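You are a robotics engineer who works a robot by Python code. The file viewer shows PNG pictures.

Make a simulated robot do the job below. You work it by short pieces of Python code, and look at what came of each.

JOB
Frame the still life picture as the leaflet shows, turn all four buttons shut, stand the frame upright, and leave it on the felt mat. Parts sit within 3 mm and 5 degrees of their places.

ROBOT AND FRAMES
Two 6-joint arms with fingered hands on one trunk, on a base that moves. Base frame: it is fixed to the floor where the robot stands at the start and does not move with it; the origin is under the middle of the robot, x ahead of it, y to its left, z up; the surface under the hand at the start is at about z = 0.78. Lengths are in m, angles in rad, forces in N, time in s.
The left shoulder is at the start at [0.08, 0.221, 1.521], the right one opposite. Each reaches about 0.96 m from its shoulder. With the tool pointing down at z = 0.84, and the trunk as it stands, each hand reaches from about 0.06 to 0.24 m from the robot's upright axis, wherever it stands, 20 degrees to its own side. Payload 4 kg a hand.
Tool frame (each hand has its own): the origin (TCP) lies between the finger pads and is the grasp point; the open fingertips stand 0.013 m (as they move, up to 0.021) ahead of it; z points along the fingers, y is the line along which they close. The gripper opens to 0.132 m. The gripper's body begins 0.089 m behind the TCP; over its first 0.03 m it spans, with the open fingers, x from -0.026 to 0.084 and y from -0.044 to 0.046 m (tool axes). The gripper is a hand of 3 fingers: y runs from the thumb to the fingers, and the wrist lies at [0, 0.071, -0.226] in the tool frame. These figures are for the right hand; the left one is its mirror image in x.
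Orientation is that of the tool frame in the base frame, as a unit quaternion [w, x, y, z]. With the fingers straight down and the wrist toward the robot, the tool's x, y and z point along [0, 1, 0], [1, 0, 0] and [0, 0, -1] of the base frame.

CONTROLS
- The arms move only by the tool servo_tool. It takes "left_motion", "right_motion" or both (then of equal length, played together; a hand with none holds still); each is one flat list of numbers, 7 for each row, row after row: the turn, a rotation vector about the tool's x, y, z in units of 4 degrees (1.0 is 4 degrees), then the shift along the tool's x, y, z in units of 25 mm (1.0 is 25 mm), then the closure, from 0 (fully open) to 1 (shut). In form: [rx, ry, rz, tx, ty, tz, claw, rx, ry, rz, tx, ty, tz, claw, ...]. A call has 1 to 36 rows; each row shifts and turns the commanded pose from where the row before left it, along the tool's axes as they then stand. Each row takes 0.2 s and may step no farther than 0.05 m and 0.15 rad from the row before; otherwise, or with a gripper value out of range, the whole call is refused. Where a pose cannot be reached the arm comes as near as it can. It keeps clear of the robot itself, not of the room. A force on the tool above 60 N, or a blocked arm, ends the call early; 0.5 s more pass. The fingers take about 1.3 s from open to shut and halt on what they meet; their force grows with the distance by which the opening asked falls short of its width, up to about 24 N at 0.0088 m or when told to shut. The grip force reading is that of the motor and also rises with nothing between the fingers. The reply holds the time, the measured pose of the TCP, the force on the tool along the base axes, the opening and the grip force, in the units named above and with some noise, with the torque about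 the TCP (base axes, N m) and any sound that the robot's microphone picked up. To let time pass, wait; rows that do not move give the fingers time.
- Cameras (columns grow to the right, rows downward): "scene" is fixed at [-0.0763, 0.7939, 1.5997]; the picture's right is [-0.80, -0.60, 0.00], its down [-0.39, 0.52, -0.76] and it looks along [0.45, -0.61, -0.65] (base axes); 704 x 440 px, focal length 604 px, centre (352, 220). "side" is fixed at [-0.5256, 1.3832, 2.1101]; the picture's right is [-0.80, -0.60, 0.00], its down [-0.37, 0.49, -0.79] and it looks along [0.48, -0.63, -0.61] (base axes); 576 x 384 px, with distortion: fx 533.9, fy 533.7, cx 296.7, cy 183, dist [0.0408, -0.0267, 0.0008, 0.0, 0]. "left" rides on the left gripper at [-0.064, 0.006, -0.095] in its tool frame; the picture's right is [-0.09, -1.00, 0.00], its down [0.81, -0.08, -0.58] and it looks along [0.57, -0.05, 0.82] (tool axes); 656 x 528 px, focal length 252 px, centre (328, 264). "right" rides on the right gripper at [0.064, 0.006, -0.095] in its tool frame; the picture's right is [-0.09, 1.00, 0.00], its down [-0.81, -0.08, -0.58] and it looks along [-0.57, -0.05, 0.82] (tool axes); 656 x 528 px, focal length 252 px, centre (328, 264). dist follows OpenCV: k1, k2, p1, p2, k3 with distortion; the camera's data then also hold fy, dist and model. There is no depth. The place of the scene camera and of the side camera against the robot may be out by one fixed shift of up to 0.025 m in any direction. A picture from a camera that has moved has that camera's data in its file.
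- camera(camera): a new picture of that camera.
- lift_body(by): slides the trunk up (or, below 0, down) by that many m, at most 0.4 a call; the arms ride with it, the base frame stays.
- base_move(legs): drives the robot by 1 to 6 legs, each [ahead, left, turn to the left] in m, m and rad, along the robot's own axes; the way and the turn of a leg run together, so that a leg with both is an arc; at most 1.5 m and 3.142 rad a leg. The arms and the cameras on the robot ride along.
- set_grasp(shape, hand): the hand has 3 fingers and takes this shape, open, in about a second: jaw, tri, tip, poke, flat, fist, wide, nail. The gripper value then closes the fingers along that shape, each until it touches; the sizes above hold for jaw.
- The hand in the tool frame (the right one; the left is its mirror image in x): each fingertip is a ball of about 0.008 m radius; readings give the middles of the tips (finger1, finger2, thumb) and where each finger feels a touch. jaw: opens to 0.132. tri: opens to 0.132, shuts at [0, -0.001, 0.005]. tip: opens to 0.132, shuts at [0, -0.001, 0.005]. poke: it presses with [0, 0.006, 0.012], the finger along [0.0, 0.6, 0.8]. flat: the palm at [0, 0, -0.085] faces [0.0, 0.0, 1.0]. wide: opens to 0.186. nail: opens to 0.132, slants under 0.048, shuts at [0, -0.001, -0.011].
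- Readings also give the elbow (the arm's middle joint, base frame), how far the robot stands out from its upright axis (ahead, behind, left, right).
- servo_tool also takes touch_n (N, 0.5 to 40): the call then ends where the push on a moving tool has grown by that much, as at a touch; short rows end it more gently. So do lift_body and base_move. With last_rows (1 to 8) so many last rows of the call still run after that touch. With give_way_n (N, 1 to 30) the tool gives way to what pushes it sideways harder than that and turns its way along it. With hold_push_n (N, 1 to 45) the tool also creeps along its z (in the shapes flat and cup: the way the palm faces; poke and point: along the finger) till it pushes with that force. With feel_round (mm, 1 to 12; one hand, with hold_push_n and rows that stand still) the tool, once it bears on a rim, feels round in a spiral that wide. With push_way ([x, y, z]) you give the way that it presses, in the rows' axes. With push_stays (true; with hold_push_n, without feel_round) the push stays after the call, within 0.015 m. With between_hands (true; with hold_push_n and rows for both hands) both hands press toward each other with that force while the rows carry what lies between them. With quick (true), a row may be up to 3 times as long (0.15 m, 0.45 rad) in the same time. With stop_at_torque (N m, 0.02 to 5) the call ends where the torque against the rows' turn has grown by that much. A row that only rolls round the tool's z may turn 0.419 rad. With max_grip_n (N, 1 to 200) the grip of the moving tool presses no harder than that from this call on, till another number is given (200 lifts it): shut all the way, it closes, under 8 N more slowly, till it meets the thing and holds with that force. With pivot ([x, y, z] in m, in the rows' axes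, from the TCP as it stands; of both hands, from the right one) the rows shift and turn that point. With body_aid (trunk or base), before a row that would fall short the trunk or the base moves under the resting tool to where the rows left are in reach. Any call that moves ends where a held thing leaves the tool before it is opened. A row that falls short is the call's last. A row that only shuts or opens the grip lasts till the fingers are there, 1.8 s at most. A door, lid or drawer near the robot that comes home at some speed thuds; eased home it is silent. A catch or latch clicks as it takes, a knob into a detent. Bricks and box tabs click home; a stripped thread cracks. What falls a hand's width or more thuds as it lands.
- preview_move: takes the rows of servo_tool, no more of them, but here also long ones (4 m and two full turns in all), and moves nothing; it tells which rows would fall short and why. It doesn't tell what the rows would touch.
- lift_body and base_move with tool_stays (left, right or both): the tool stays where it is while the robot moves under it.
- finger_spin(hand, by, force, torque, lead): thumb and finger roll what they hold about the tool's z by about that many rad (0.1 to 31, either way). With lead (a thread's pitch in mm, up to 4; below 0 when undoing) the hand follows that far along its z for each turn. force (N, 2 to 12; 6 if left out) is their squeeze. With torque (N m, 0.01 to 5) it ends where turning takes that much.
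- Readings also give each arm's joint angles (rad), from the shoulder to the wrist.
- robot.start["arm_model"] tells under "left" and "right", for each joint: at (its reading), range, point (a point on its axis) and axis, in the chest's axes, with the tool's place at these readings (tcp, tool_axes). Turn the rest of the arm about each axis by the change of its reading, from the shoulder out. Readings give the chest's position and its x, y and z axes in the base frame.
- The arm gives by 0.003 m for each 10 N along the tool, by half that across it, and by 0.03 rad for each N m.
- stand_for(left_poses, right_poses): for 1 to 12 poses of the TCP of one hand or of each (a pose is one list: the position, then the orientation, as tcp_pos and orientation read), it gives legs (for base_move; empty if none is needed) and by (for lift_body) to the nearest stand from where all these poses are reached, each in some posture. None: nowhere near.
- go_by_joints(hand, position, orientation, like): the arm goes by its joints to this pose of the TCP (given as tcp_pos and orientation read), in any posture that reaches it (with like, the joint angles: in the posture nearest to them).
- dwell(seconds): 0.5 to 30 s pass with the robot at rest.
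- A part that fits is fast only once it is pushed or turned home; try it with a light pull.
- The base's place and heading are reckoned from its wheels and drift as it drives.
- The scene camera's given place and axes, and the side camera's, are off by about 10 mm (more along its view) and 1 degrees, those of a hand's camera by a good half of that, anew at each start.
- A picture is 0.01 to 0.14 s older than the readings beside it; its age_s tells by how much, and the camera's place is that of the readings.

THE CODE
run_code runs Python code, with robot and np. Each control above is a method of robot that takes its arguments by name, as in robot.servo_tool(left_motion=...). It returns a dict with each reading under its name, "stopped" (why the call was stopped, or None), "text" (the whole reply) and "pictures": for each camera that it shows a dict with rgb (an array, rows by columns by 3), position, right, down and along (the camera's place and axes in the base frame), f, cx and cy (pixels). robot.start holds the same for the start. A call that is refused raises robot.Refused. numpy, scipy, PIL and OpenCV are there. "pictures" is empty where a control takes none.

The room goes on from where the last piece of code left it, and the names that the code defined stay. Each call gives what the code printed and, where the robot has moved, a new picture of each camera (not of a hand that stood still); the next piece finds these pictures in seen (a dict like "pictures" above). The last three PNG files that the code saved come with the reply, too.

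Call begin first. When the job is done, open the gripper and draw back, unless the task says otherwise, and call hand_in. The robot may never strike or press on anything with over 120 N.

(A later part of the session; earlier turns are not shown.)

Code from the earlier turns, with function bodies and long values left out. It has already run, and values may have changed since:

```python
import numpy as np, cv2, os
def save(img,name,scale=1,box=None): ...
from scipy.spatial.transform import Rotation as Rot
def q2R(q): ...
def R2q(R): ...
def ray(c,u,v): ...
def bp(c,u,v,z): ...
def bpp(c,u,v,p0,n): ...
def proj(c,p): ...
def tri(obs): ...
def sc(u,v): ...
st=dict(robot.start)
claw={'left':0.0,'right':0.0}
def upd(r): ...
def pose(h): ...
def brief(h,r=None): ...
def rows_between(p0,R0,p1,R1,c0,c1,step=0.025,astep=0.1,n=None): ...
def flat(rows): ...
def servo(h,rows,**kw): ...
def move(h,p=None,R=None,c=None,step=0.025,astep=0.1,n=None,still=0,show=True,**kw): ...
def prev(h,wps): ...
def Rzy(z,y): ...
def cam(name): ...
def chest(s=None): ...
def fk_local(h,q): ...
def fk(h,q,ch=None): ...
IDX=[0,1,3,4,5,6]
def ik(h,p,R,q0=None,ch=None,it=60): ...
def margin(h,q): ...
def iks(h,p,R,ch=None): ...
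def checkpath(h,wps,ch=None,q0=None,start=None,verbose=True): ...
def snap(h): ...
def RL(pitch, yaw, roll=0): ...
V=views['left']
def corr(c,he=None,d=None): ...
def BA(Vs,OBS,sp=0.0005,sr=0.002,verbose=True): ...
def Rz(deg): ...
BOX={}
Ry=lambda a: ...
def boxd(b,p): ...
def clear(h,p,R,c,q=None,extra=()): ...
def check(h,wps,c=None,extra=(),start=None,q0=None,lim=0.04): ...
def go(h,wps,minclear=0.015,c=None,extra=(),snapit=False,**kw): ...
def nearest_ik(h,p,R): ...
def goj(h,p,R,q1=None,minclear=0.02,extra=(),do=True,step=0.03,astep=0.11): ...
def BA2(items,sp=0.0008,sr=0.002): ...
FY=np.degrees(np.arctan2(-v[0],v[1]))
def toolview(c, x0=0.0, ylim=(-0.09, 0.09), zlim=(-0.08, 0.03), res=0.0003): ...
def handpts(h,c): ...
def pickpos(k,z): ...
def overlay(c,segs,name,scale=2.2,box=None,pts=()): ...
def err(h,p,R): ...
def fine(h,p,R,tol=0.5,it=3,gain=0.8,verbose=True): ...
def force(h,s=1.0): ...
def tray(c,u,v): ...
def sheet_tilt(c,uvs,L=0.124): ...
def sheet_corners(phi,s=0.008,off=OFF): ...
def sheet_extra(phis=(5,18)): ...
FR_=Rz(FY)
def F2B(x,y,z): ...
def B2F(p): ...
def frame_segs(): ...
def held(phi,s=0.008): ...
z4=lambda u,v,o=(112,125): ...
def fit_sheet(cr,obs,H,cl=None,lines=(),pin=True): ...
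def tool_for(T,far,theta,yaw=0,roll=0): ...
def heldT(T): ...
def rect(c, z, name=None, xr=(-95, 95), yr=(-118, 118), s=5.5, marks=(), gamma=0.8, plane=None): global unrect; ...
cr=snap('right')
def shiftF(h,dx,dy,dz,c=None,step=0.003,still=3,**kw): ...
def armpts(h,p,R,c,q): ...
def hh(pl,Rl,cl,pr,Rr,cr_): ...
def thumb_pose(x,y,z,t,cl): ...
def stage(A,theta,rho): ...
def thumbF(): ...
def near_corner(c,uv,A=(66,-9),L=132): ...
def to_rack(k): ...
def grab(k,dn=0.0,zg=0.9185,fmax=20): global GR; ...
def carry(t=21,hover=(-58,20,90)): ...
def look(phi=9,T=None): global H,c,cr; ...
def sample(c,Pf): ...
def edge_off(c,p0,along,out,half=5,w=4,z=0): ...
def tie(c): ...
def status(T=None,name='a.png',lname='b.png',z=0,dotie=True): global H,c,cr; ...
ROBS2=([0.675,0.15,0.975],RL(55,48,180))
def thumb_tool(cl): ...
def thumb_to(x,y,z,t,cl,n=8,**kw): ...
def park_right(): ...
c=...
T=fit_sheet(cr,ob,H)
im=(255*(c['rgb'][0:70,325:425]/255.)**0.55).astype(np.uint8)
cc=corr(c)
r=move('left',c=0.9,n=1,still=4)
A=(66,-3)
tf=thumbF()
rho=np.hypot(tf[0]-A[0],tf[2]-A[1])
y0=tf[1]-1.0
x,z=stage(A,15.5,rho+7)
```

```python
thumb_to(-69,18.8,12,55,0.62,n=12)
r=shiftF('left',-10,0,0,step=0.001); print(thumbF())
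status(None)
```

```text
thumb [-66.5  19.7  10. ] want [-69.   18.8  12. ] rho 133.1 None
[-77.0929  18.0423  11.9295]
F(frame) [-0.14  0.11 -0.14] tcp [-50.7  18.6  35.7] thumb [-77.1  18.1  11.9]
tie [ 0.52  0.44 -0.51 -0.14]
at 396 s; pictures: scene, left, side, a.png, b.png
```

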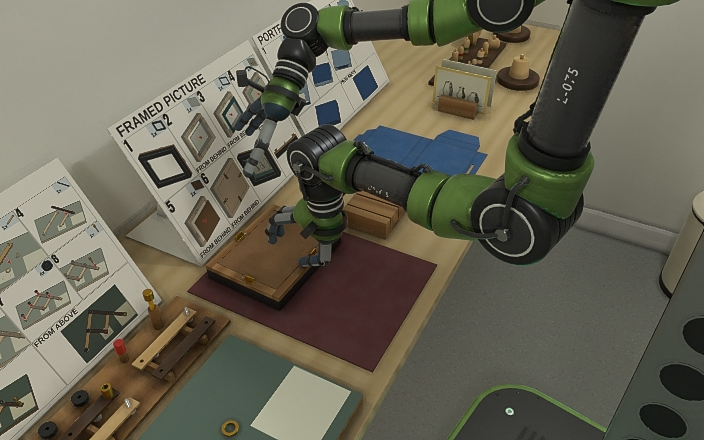

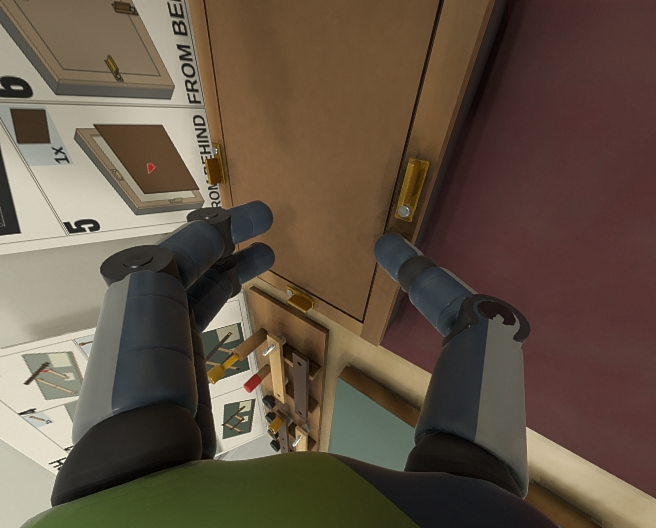

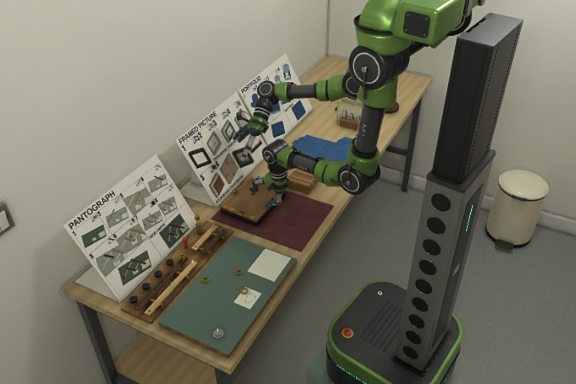

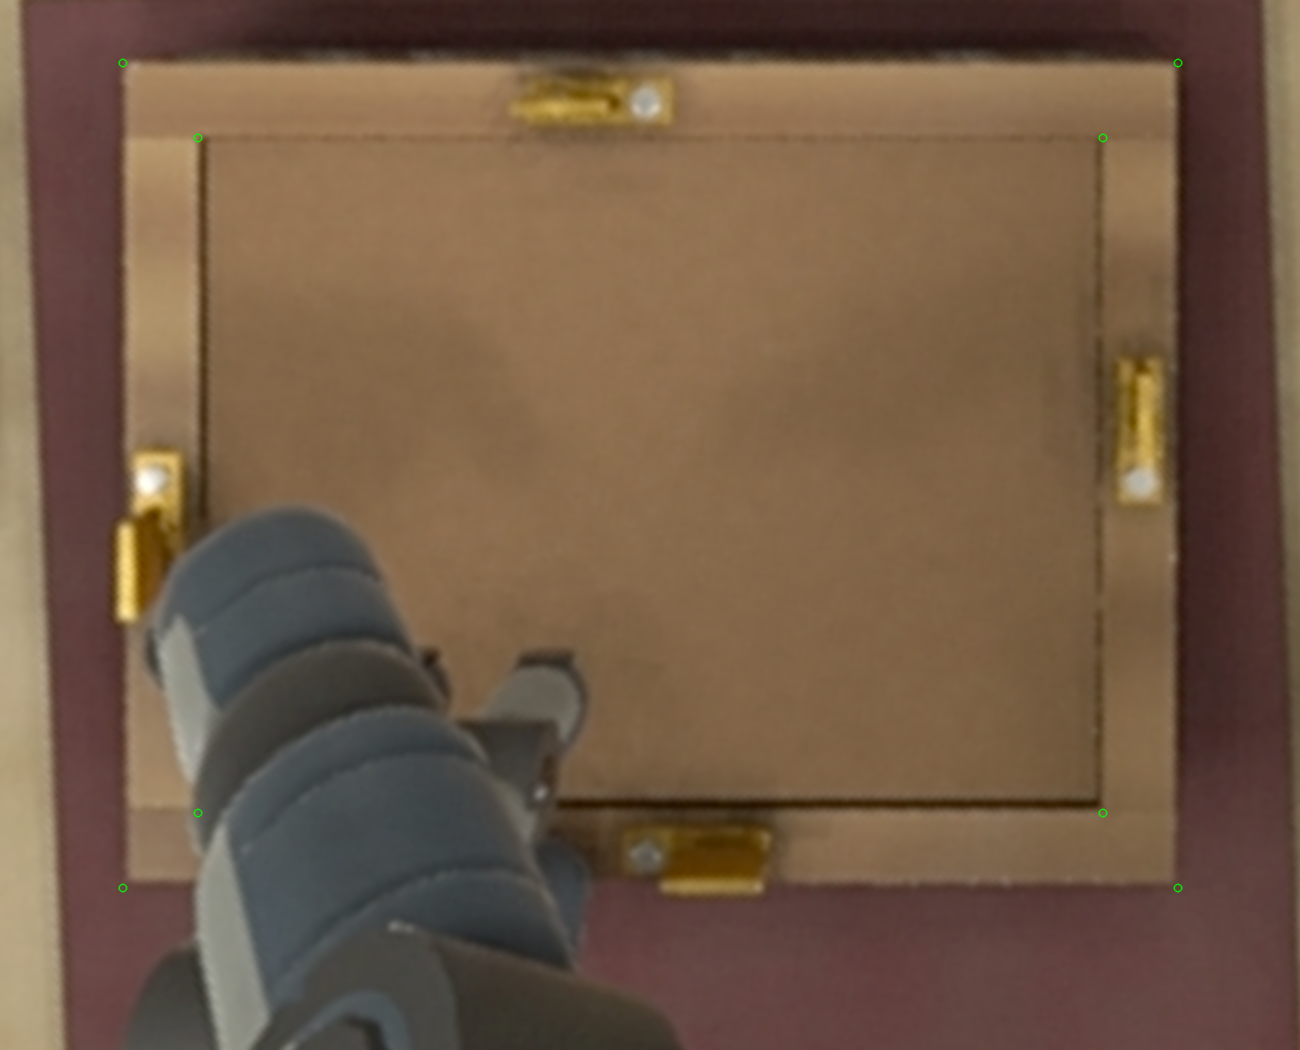

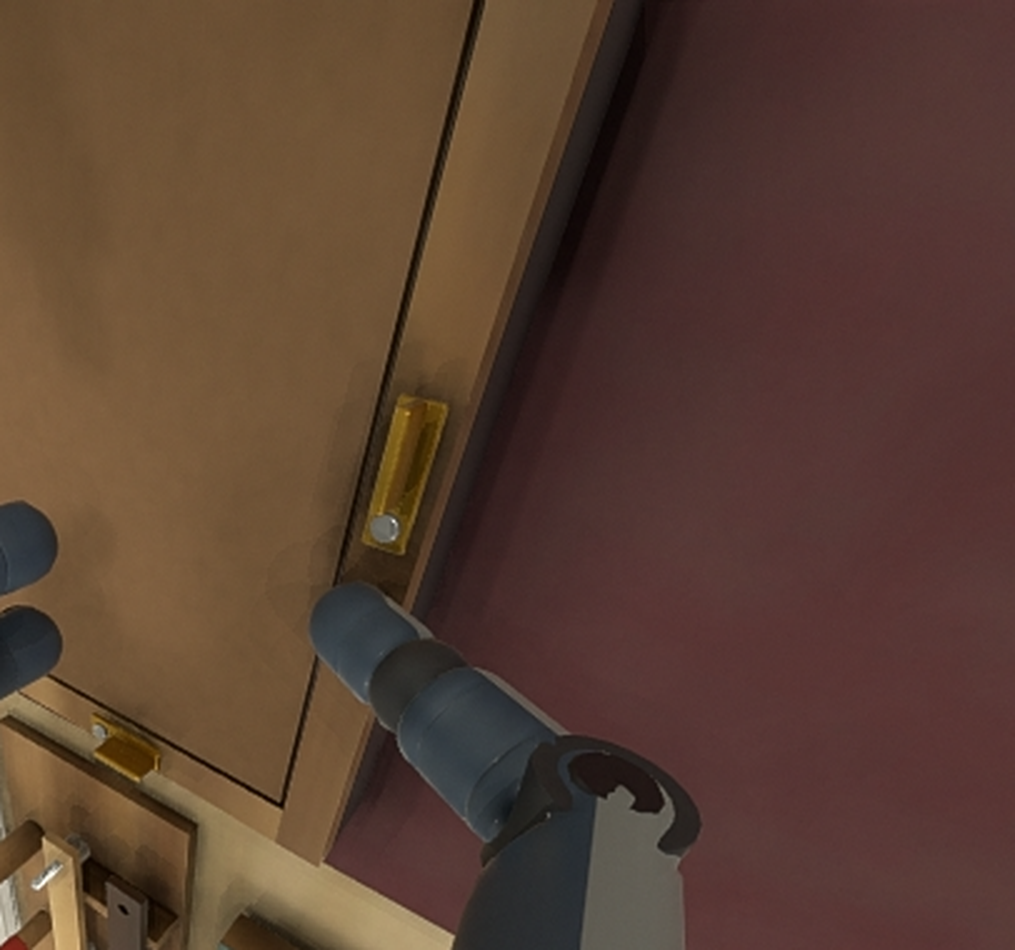

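```python
r=shiftF('left',-10,0,45,step=0.01,still=2)
# fin of the near button from two earlier left views
a,_=tri([(corr(V[13]),1017/2.2,354/2.2),(corr(V[16]),797/2.2,541/2.2),(corr(V[17]),1006/2.2,321/2.2)]); print('fin top inner',B2F(a),_)
a,_=tri([(corr(V[13]),1057/2.2,243/2.2),(corr(V[16]),858/2.2,544/2.2),(corr(V[17]),1030/2.2,243/2.2)]); print('fin top outer',B2F(a),_)
BOX['rack']=(np.array([0.506,-0.052,0.80]),Rz(9.7),np.array([0.052,0.08,0.025]))
BOX['frame']=(F2B(0,0,-17.5),FR_,np.array([0.0825,0.1055,0.0175]))
BT={'F':((75,0),90),'L':((0,98),180),'N':((-75,0),270),'R':((0,-98),0)}
def ballF(b,a,r=19,off=9.5,z=11):
    (px,py),a0=BT[b]; t=np.radians(a0+a)
    return np.array([px+r*np.cos(t)+off*np.sin(t),py+r*np.sin(t)-off*np.cos(t),z])
def Rb(psi,beta,gam): return Rz(FY+psi)@Rot.from_euler('x',gam,degrees=True).as_matrix()@RL(90-beta,0,90)
for b in BT:
    out=[]
    for psi in range(-120,150,15):
      for beta,cl in ((14,0.2),(22,0.3),(30,0.3)):
        for gam in (-20,0,20):
            R=Rb(psi,beta,gam); w=9; mg=9; q=None; fz=9
            for a in (-15,45,92):
                p=F2B(*ballF(b,a))-R@thumb_tool(cl)
                q,e=ik('left',p,R,[0,0.1,0,1.4,np.radians(psi)*0.45,-1.5,np.radians(psi)*0.9] if q is None else q,it=25)
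                if e>1e-3: mg=-1; break
                mg=min(mg,margin('left',q)); cc=clear('left',p,R,cl,q); w=min(w,min(v[0] for k,v in cc.items() if k not in('frame','table')))
            fz=min(B2F(p+R@np.array([s*0.012,-thumb_tool(cl)[1],0.005]))[2] for s in (1,-1))
            if mg>0.2 and w>0.03 and fz>32: out.append((round(min(w,0.06)+0.05*min(mg,0.6)-abs(gam)*0.0005-beta*0.0005,3),psi,beta,cl,gam,round(w,3),round(mg,2)))
    print(b,sorted(out)[::-1][:6])
```

```text
fin top inner [-75.8723  -5.0503  13.1398] [array([3.4, 1.1]), array([ 1.3, -1.3]), array([-1.4,  1.1])]
fin top outer [-75.5696 -23.618   14.2187] [array([3.3, 0. ]), array([ 0.4, -0.8]), array([-1.4,  0.6])]
F [(np.float64(0.062), 135, 14, 0.2, 0, np.float64(0.039), np.float64(0.71)), (np.float64(0.059), -120, 14, 0.2, 0, np.float64(0.039), np.float64(0.53)), (np.float64(0.057), 135, 22, 0.3, 0, np.float64(0.039), np.float64(0.58)), (np.float64(0.052), -90, 14, 0.2, 20, np.float64(0.039), np.float64(0.77)), (np.float64(0.052), -105, 14, 0.2, 20, np.float64(0.039), np.float64(0.9)), (np.float64(0.052), -120, 14, 0.2, 20, np.float64(0.039), np.float64(1.03))]
L [(np.float64(0.057), 135, 14, 0.2, -20, np.float64(0.044), np.float64(0.71)), (np.float64(0.056), 135, 14, 0.2, 0, np.float64(0.033), np.float64(0.78)), (np.float64(0.054), -120, 14, 0.2, 0, np.float64(0.031), np.float64(0.7)), (np.float64(0.05), -120, 14, 0.2, -20, np.float64(0.04), np.float64(0.53)), (np.float64(0.047), -45, 14, 0.2, 20, np.float64(0.044), np.float64(0.4)), (np.float64(0.046), -60, 14, 0.2, 20, np.float64(0.038), np.float64(0.5))]
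N [(0.083, 120, 14, 0.2, 0, np.float64(0.083), np.float64(0.77)), (np.float64(0.081), 135, 14, 0.2, 0, np.float64(0.095), np.float64(0.57)), (np.float64(0.08), 105, 14, 0.2, 0, np.float64(0.057), np.float64(0.66)), (0.079, 120, 22, 0.3, 0, np.float64(0.089), np.float64(0.7)), (0.079, 105, 22, 0.3, 0, np.float64(0.07), np.float64(0.64)), (np.float64(0.077), 90, 22, 0.3, 0, np.float64(0.063), np.float64(0.56))]
R [(0.083, 120, 14, 0.2, 0, np.float64(0.072), np.float64(0.74)), (0.083, 105, 14, 0.2, 0, np.float64(0.072), np.float64(0.79)), (0.083, 90, 14, 0.2, 0, np.float64(0.071), np.float64(0.7)), (0.083, 75, 14, 0.2, 0, np.float64(0.071), np.float64(0.63)), (0.079, 120, 22, 0.3, 0, np.float64(0.072), np.float64(0.64)), (0.079, 105, 22, 0.3, 0, np.float64(0.071), np.float64(0.78))]
at 398 s; pictures: scene, left, side
```

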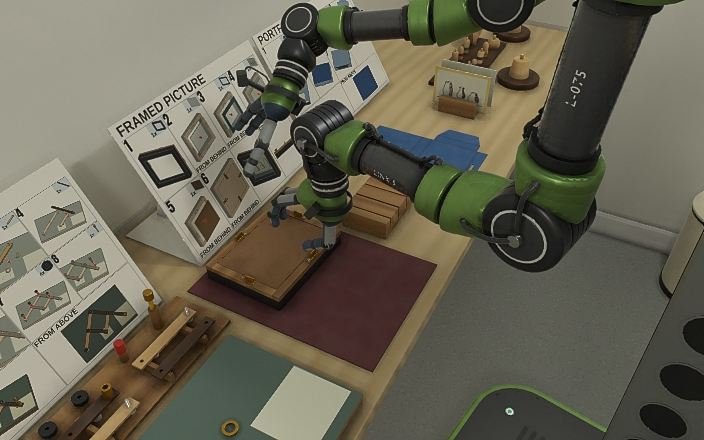

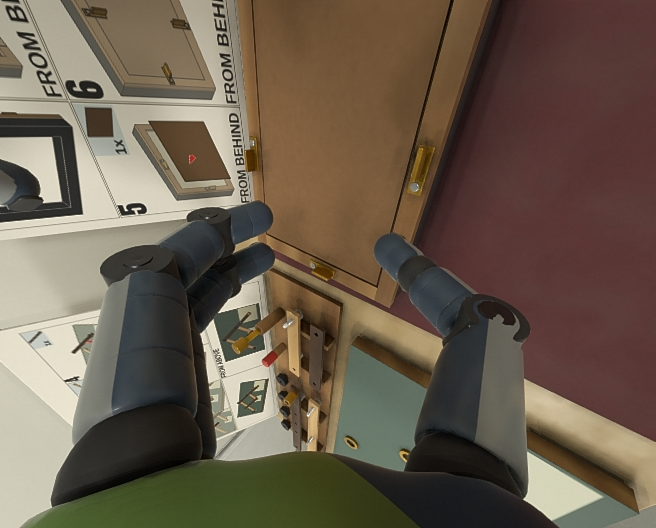

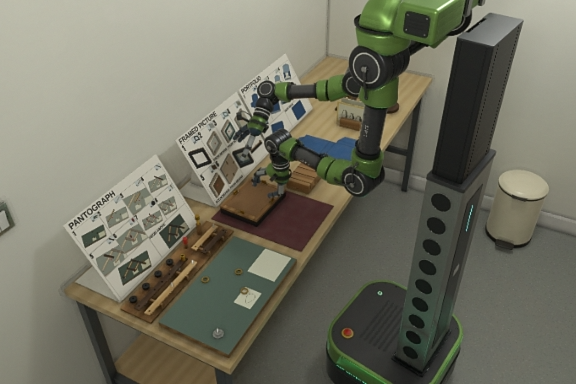

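```python
import inspect
status()
save(cam('scene')['rgb'],'c.png',2)
```

```text
F(frame) [-0.23  0.01 -0.19] tcp [-59.2  18.5  79.9] thumb [-85.6  18.   56.1]
tie [ 0.55  0.45 -0.52 -0.18]
at 399 s; pictures: scene, side, a.png, b.png, c.png
```

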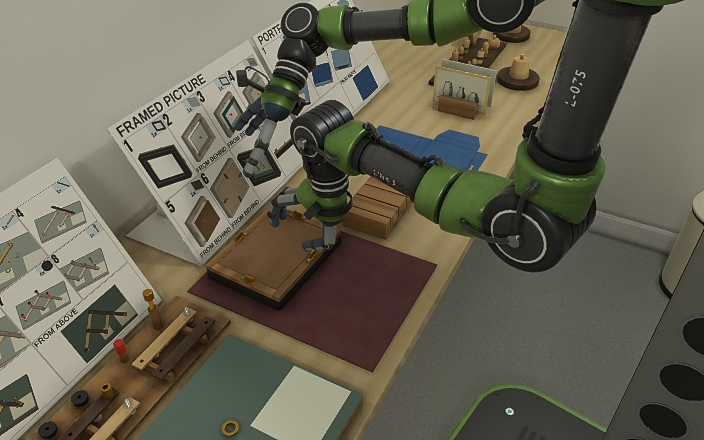

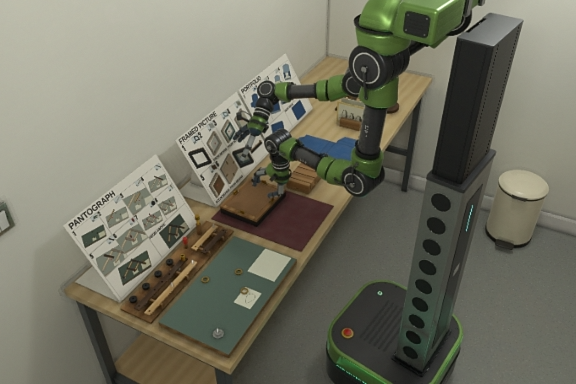

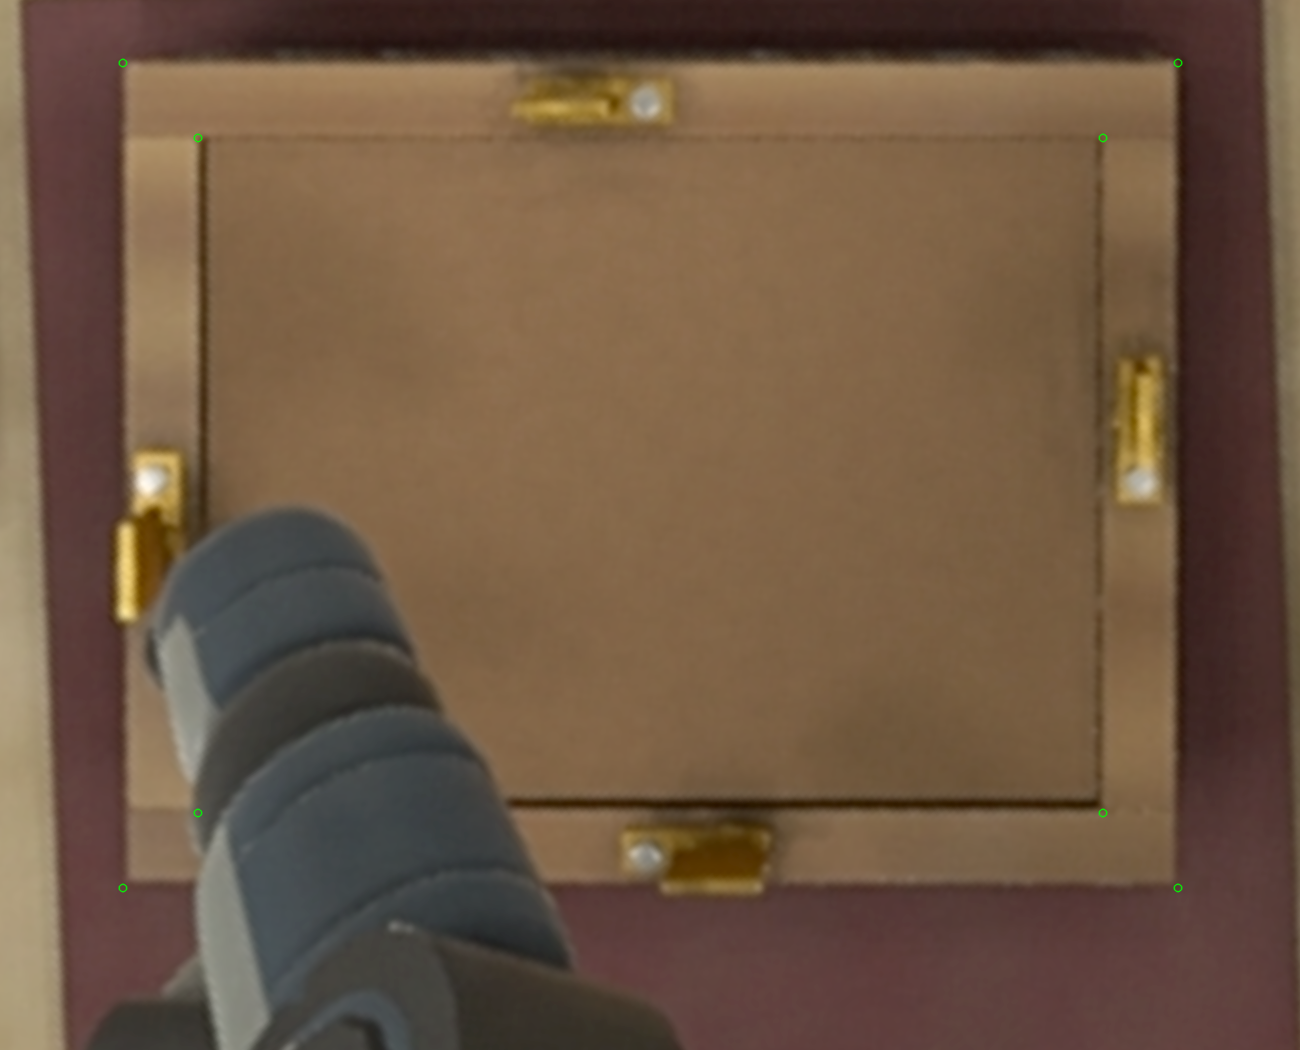

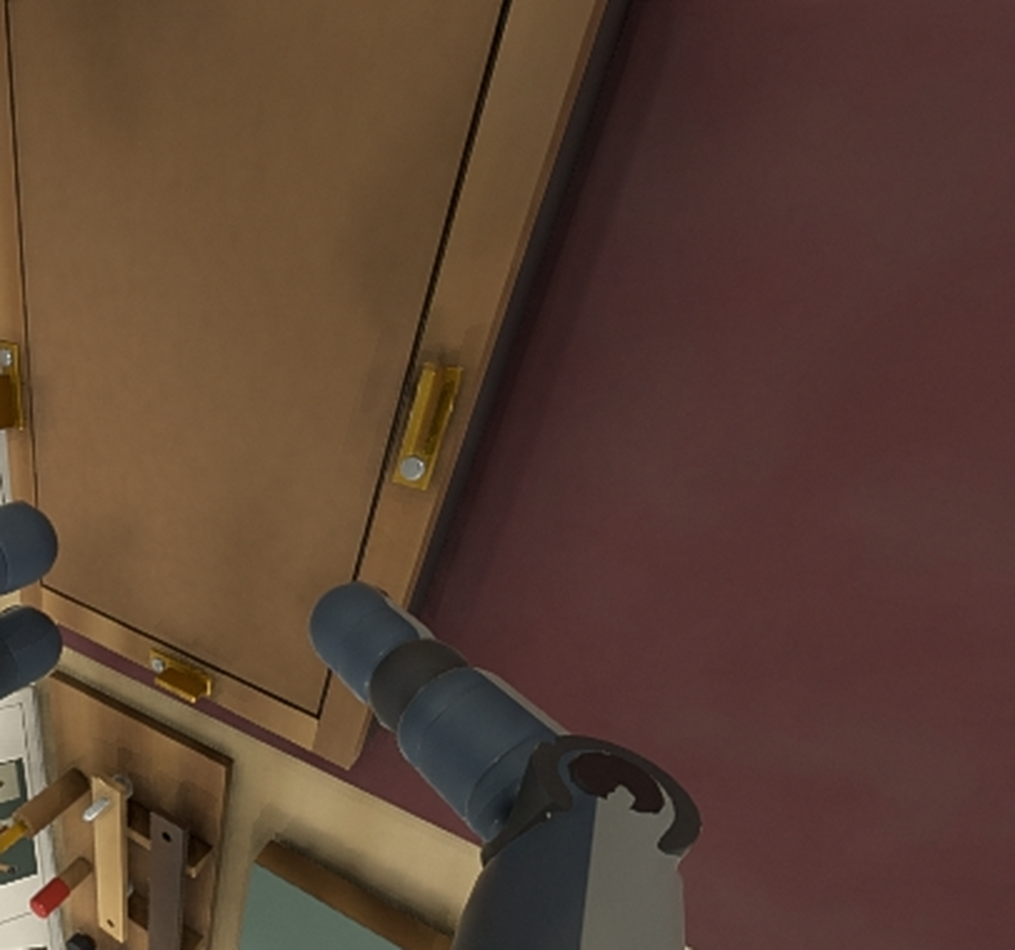

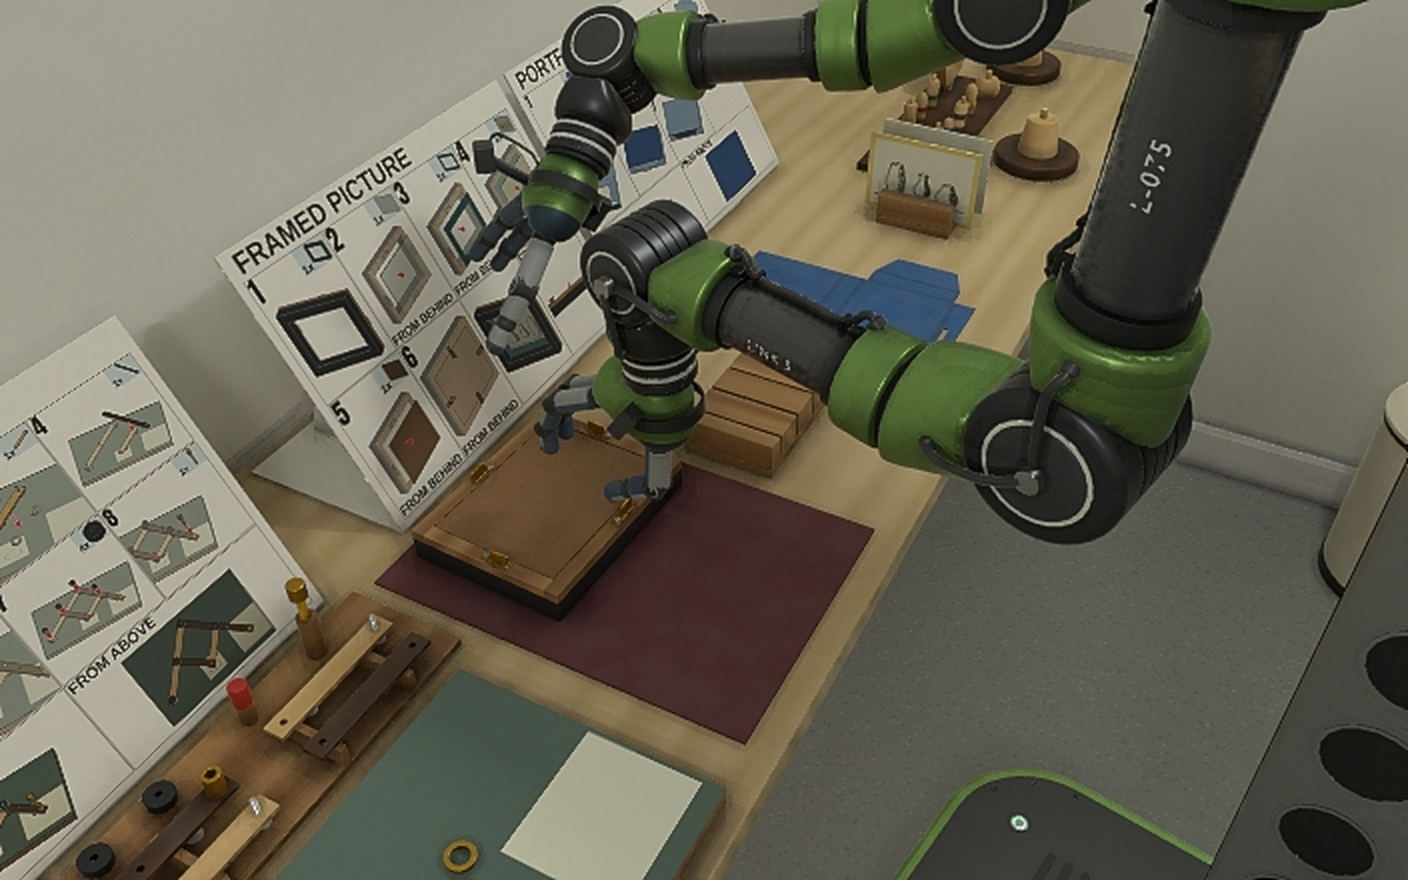

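```python
CL=0.2
def bpose(b,a,psi,beta=14,gam=0,**k):
    R=Rb(psi,beta,gam); return F2B(*ballF(b,a,**k))-R@thumb_tool(CL),R
pr,Rr=pose('right')
for b,psi in (('N',135),('N',120),('N',90),('R',120),('R',90),('L',135),('F',135)):
    out=[]
    for a,z in ((-20,40),(-20,11),(45,11),(90,11),(90,40)):
        p,R=bpose(b,a,psi,z=z); out.append(hh(p,R,CL,pr,Rr,0))
    p,R=bpose(b,0,psi); q,e=ik('left',p,R)
    print(b,psi,out,q[IDX].round(2),R[:,1].round(2),R[:,2].round(2),{k:(round(v[0],3),v[1]) for k,v in clear('left',p,R,CL,q).items() if v[0]<0.06})
print(np.array(st['left_joint angles']).round(2))
```

```text
N 135 [np.float64(0.091), np.float64(0.099), np.float64(0.077), np.float64(0.068), np.float64(0.06)] [-0.03 -0.05  1.55  0.29 -1.14  2.44] [-0.77  0.59  0.24] [-0.19  0.15 -0.97] {'table': (np.float64(0.038), 'tip'), 'frame': (np.float64(0.003), 'tip')}
N 120 [np.float64(0.081), np.float64(0.085), np.float64(0.064), np.float64(0.06), np.float64(0.056)] [ 0.01 -0.02  1.51  0.38 -1.24  2.14] [-0.59  0.77  0.24] [-0.15  0.19 -0.97] {'table': (np.float64(0.038), 'tip'), 'frame': (np.float64(0.003), 'tip')}
N 90 [np.float64(0.043), np.float64(0.049), np.float64(0.028), np.float64(0.024), np.float64(0.017)] [ 0.05  0.08  1.4   0.45 -1.46  1.61] [-0.13  0.96  0.24] [-0.03  0.24 -0.97] {'table': (np.float64(0.038), 'tip'), 'frame': (np.float64(0.003), 'tip')}
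R 120 [np.float64(-0.023), np.float64(-0.03), np.float64(-0.02), np.float64(-0.013), np.float64(-0.027)] [-0.14  0.33  1.06  0.35 -1.09  2.25] [-0.59  0.77  0.24] [-0.15  0.19 -0.97] {'table': (np.float64(0.038), 'tip'), 'frame': (np.float64(0.002), 'tip')}
R 90 [np.float64(-0.038), np.float64(-0.044), np.float64(-0.044), np.float64(-0.039), np.float64(-0.025)] [-0.11  0.46  0.87  0.46 -1.25  1.68] [-0.13  0.96  0.24] [-0.03  0.24 -0.97] {'table': (np.float64(0.038), 'tip'), 'frame': (np.float64(0.002), 'tip')}
L 135 [np.float64(0.108), np.float64(0.107), np.float64(0.092), np.float64(0.075), np.float64(0.077)] [ 0.3   0.13  1.34  0.39 -1.22  2.1 ] [-0.77  0.59  0.24] [-0.19  0.15 -0.97] {'table': (np.float64(0.038), 'tip'), 'frame': (np.float64(0.003), 'tip'), 'panto': (np.float64(0.042), 'fing'), 'board': (np.float64(0.052), 'tip')}
F 135 [np.float64(-0.006), np.float64(-0.009), np.float64(-0.009), np.float64(-0.017), np.float64(-0.014)] [ 0.1   0.45  0.88  0.36 -1.02  2.25] [-0.77  0.59  0.24] [-0.19  0.15 -0.97] {'table': (np.float64(0.038), 'tip'), 'frame': (np.float64(0.002), 'tip'), 'leaf': (np.float64(0.043), 'tip'), 'panto': (np.float64(0.046), 'tip')}
[-0.06 -0.06  0.    1.68  0.02 -1.7   0.19]
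at 399 s; pictures: none, as the robot has not moved
```

```python
shiftF('left',-10,0,15,step=0.01,still=0)
p,R=bpose('N',-25,135,z=45)
# clearance along the way with the wider opening
old=claw['left']; claw['left']=CL
ok=goj('left',p,R,do=False); claw['left']=old
print(ok)
if ok:
    move('left',c=CL,n=4,still=2,show=False)
    print(thumbF())
    goj('left',p,R)
    fine('left',p,R)
    print(thumbF().round(1),ballF('N',-25,z=45).round(1), st['left_fingertips'])
    status(lname=None)
    overlay(c,frame_segs(),'b.png',2,pts=[F2B(*ballF('N',-25,z=45)),F2B(-75,0,3)])
```

```text
n 23 q1 [-0.01 -0.09  1.69  0.28 -1.24  2.46] frame:0.037(tip) panto:0.064(tip)
True
[-117.7115   18.7413   57.0461]
n 23 q1 [-0.01 -0.09  1.69  0.28 -1.24  2.46] frame:0.037(tip) panto:0.064(tip)
left p [0.4366 0.2091 0.88  ] z [-0.19   0.148 -0.971] y [-0.769  0.593  0.241] F [-0.4, 0.6, -0.6] T [-0.01, 0.03, -0.03] gap 0.1059 grip 0.1 stop None
  fine [-0.14 -0.06 -1.07] [-0.   -0.1  -0.11]
  fine [-0.44 -0.16  0.73] [-0.   -0.1  -0.11]
  fine [-0.44 -0.16  0.73] [-0.   -0.1  -0.11]
[-92.5 -13.   45.8] [-91.6 -13.2  45. ] [[-0.0122, 0.0612, 0.0052], [0.0118, 0.0607, 0.0062], [0.0, -0.0619, 0.0042]]
F(frame) [ 0.   -0.21 -0.07] tcp [-134.2   28.8   64.8] thumb [-92.5 -13.   45.8]
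tie [ 0.58  0.53 -0.54 -0.1 ]
at 412 s; pictures: scene, left, side, a.png, b.png
```

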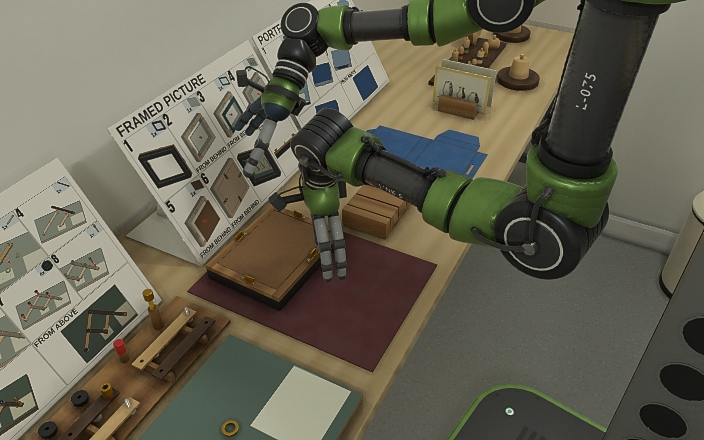

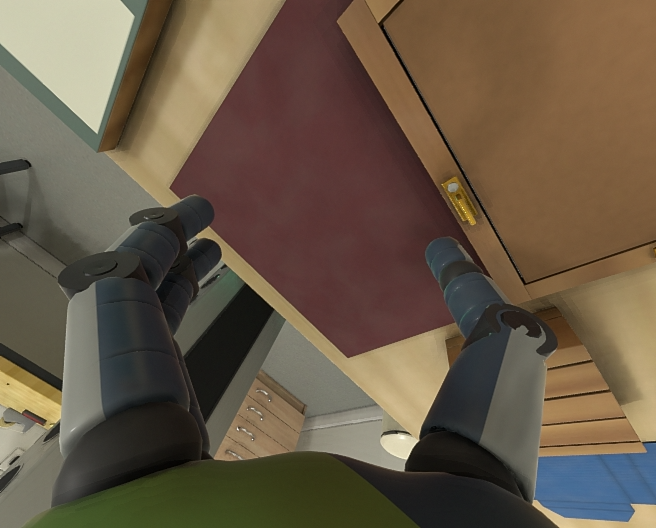

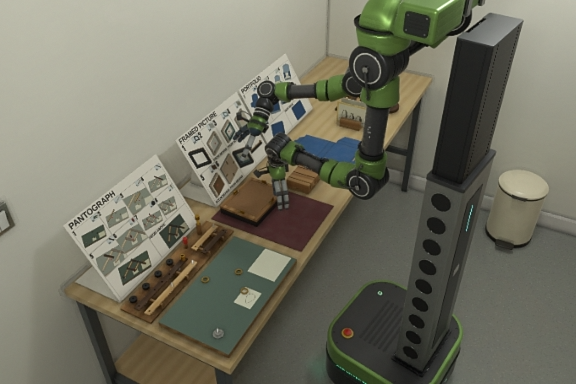

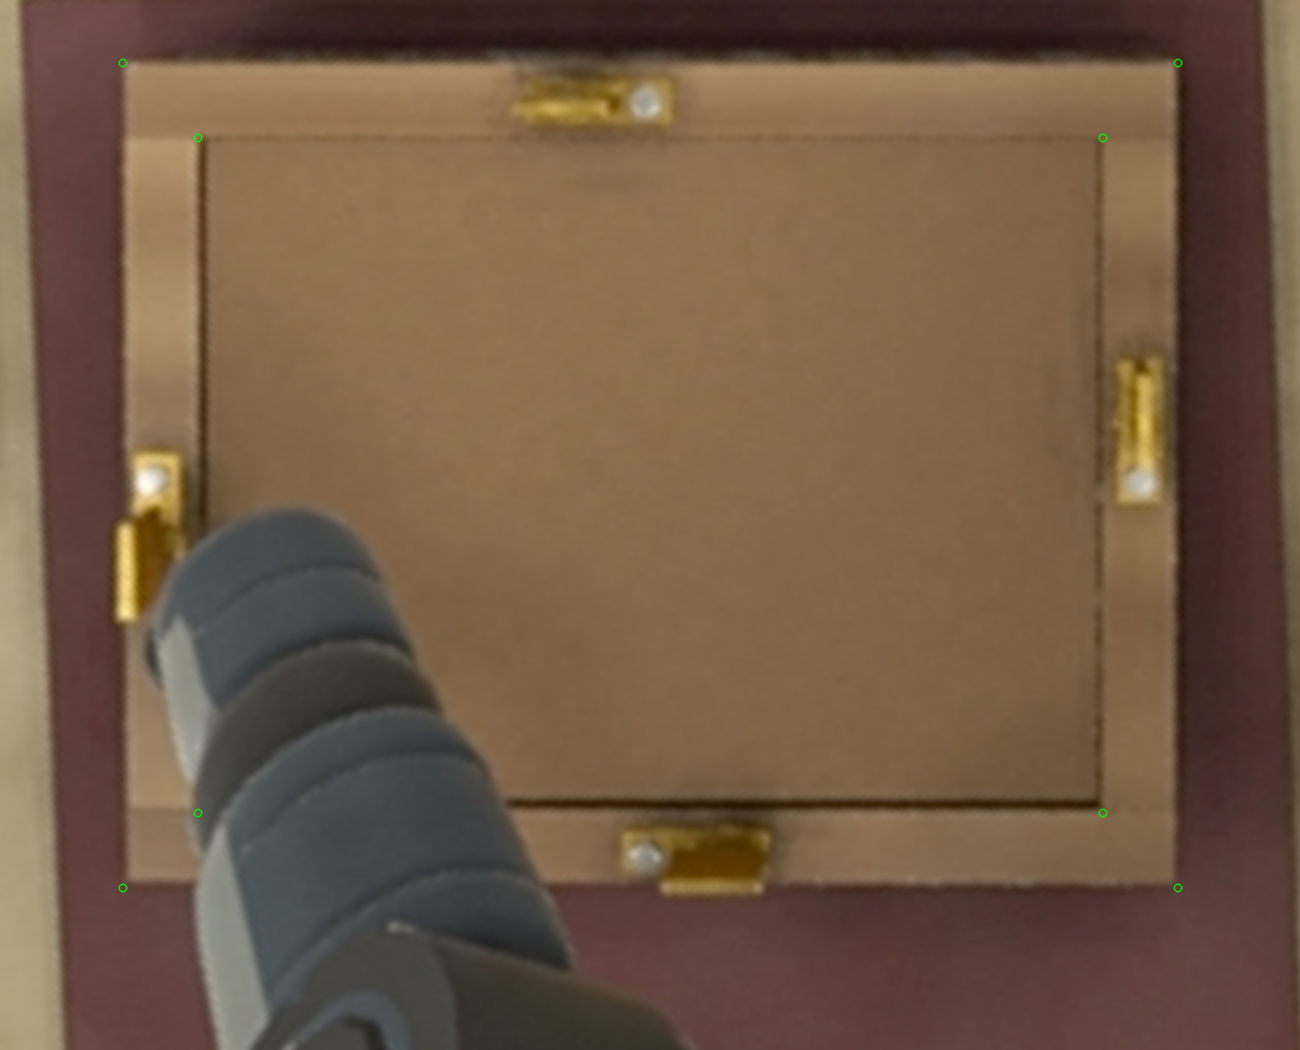

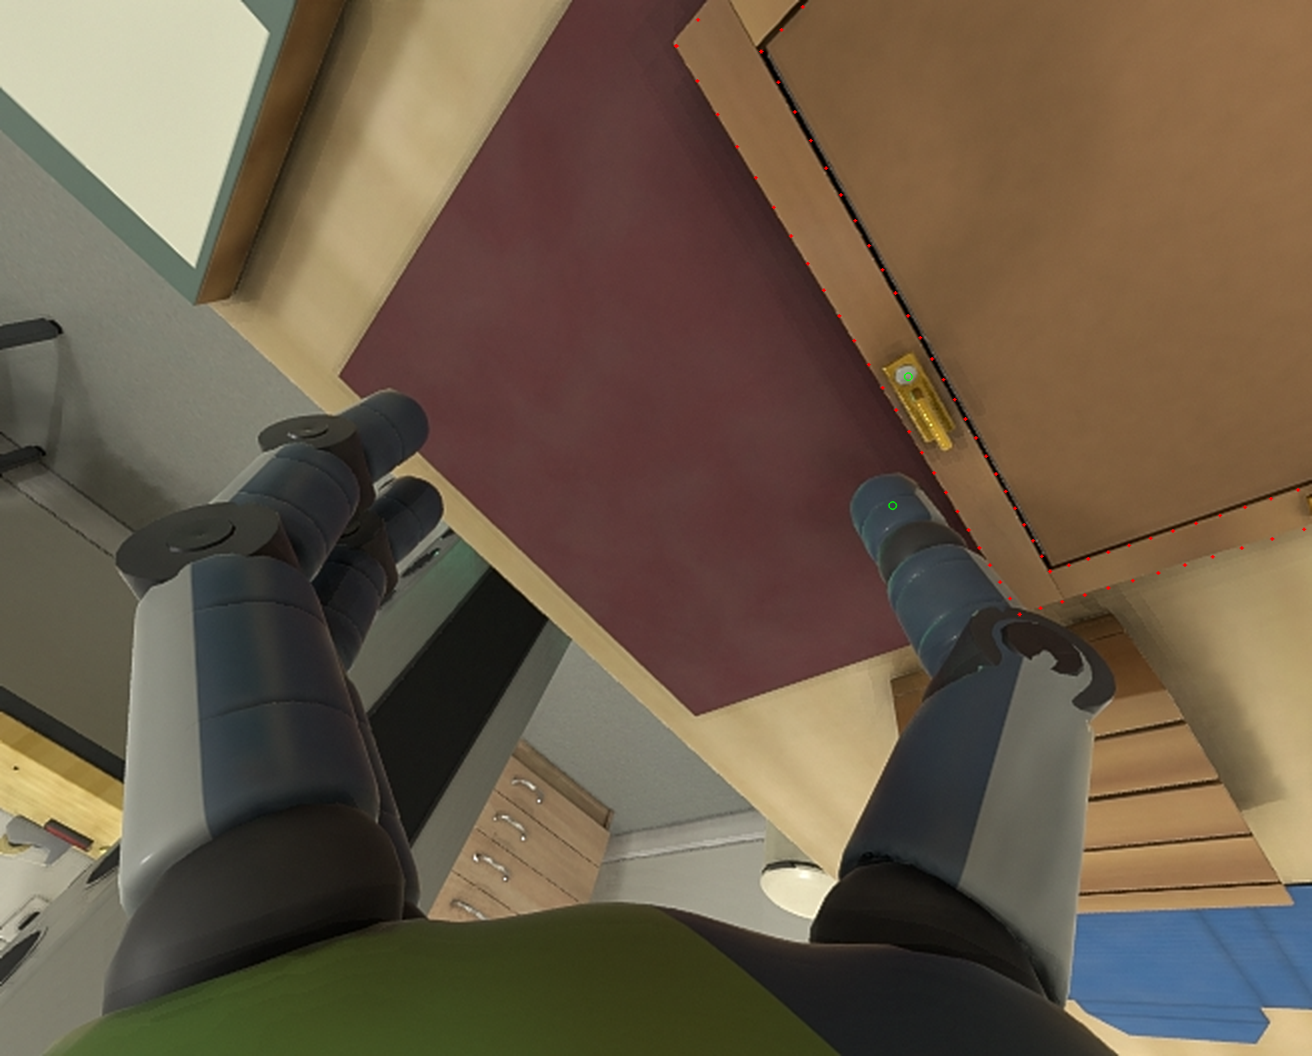

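```python
def arc(b,a0,a1,psi,da=6,z=11,touch=4,still=3,beta=14,gam=0,**k):
    p0,R0=pose('left'); n=max(1,int(np.ceil(abs(a1-a0)/da))); rows=[]
    for i in range(1,n+1):
        p,R=bpose(b,a0+(a1-a0)*i/n,psi,beta,gam,z=z,**k)
        rows+=rows_between(p0,R0,p,R,CL,CL,n=1); p0,R0=p,R
    rows+=[[0]*6+[CL]]*still
    r=servo('left',rows,**({'touch_n':touch} if touch else {}))
    print('arc',b,a1,'stop',r['stopped'],'thumb',thumbF().round(1),'want',ballF(b,a1,z=z,**k).round(1),'F',(FR_.T@np.array(st.get('left_mean force',st['left_contact_force']))).round(2),r.get('left_touch'))
    return r
p,R=bpose('N',-25,135,z=11)
r=move('left',p,R,step=0.005,still=3,touch_n=3); print(thumbF().round(1))
if not r['stopped']:
    r=arc('N',-25,25,135)
    print(r['text'])
status(lname=None)
overlay(c,frame_segs(),'b.png',3,(300,100,656,380))
```

```text
left p [0.4365 0.2093 0.8465] z [-0.2    0.153 -0.968] y [-0.771  0.585  0.252] F [-0.5, 0.3, -0.8] T [0.0, -0.01, 0.01] gap 0.1059 grip 0.0 stop None
[-93.4 -11.5  10.3]
arc N 25 stop None thumb [-75.  -20.5  10.1] want [-75.6 -21.2  11. ] F [-0.38  0.08  0.32] [None, None, [-0.0057, -0.0694, 0.0095]]
clock: 416.4
left_tcp_pos: [0.456, 0.204, 0.8454]
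left_orientation: [-0.055, -0.437, 0.891, 0.107]
left_contact_force: [-0.3, -0.8, 0.7]
left_mean force: [-0.39, 0.03, 0.32]
left_ft_torque: [-0.01, 0.03, -0.02]
left_finger_gap: 0.1056
left_grasp_force: 0.1
left_shape: jaw
left_fingertips: [[-0.0122, 0.0612, 0.0052], [0.0118, 0.0607, 0.0062], [0.0004, -0.0623, 0.004]]
left_touch: [-, -, [-0.0057, -0.0694, 0.0095]]
left_joint angles: [-0.026, -0.035, 0.0, 1.538, 0.291, -1.141, 2.435]
left_elbow: [0.1039, 0.2178, 1.1465]
right_tcp_pos: [0.6753, 0.1505, 0.9758]
right_orientation: [-0.125, 0.871, 0.388, 0.273]
right_contact_force: [0.0, -0.1, 0.2]
right_mean force: [-0.43, -0.11, -0.17]
right_ft_torque: [-0.03, 0.05, 0.01]
right_finger_gap: 0.1317
right_grasp_force: 0.1
right_shape: jaw
right_fingertips: [[0.0116, 0.0728, 0.0051], [-0.0124, 0.0738, 0.0052], [-0.0001, -0.0754, 0.004]]
right_joint angles: [-0.382, 0.707, 0.0, 0.682, 0.916, -1.346, 0.689]
right_elbow: [0.3329, -0.116, 1.2572]
left joints allow a turn about the tool's z of: [1.571, -0.349]
trunk travel left (down, up): [-0.773, 0.067]
robot x, y, heading: [0.0005, 0.002, -0.003]
stands out: [0.752, 0.29, 0.295, 0.313]
chest position: [0.0039, 0.0013, 1.5207]
chest axes: [[1.0, 0.0, -0.0026], [0.0, 1.0, -0.0006], [0.0026, 0.0006, 1.0]]
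F(frame) [-0.15 -0.01 -0.16] tcp [-116.6   22.2   28.9] thumb [-75.4 -20.6  10. ]
tie [ 0.54  0.53 -0.56 -0.14]
at 417 s; pictures: scene, left, side, a.png, b.png
```

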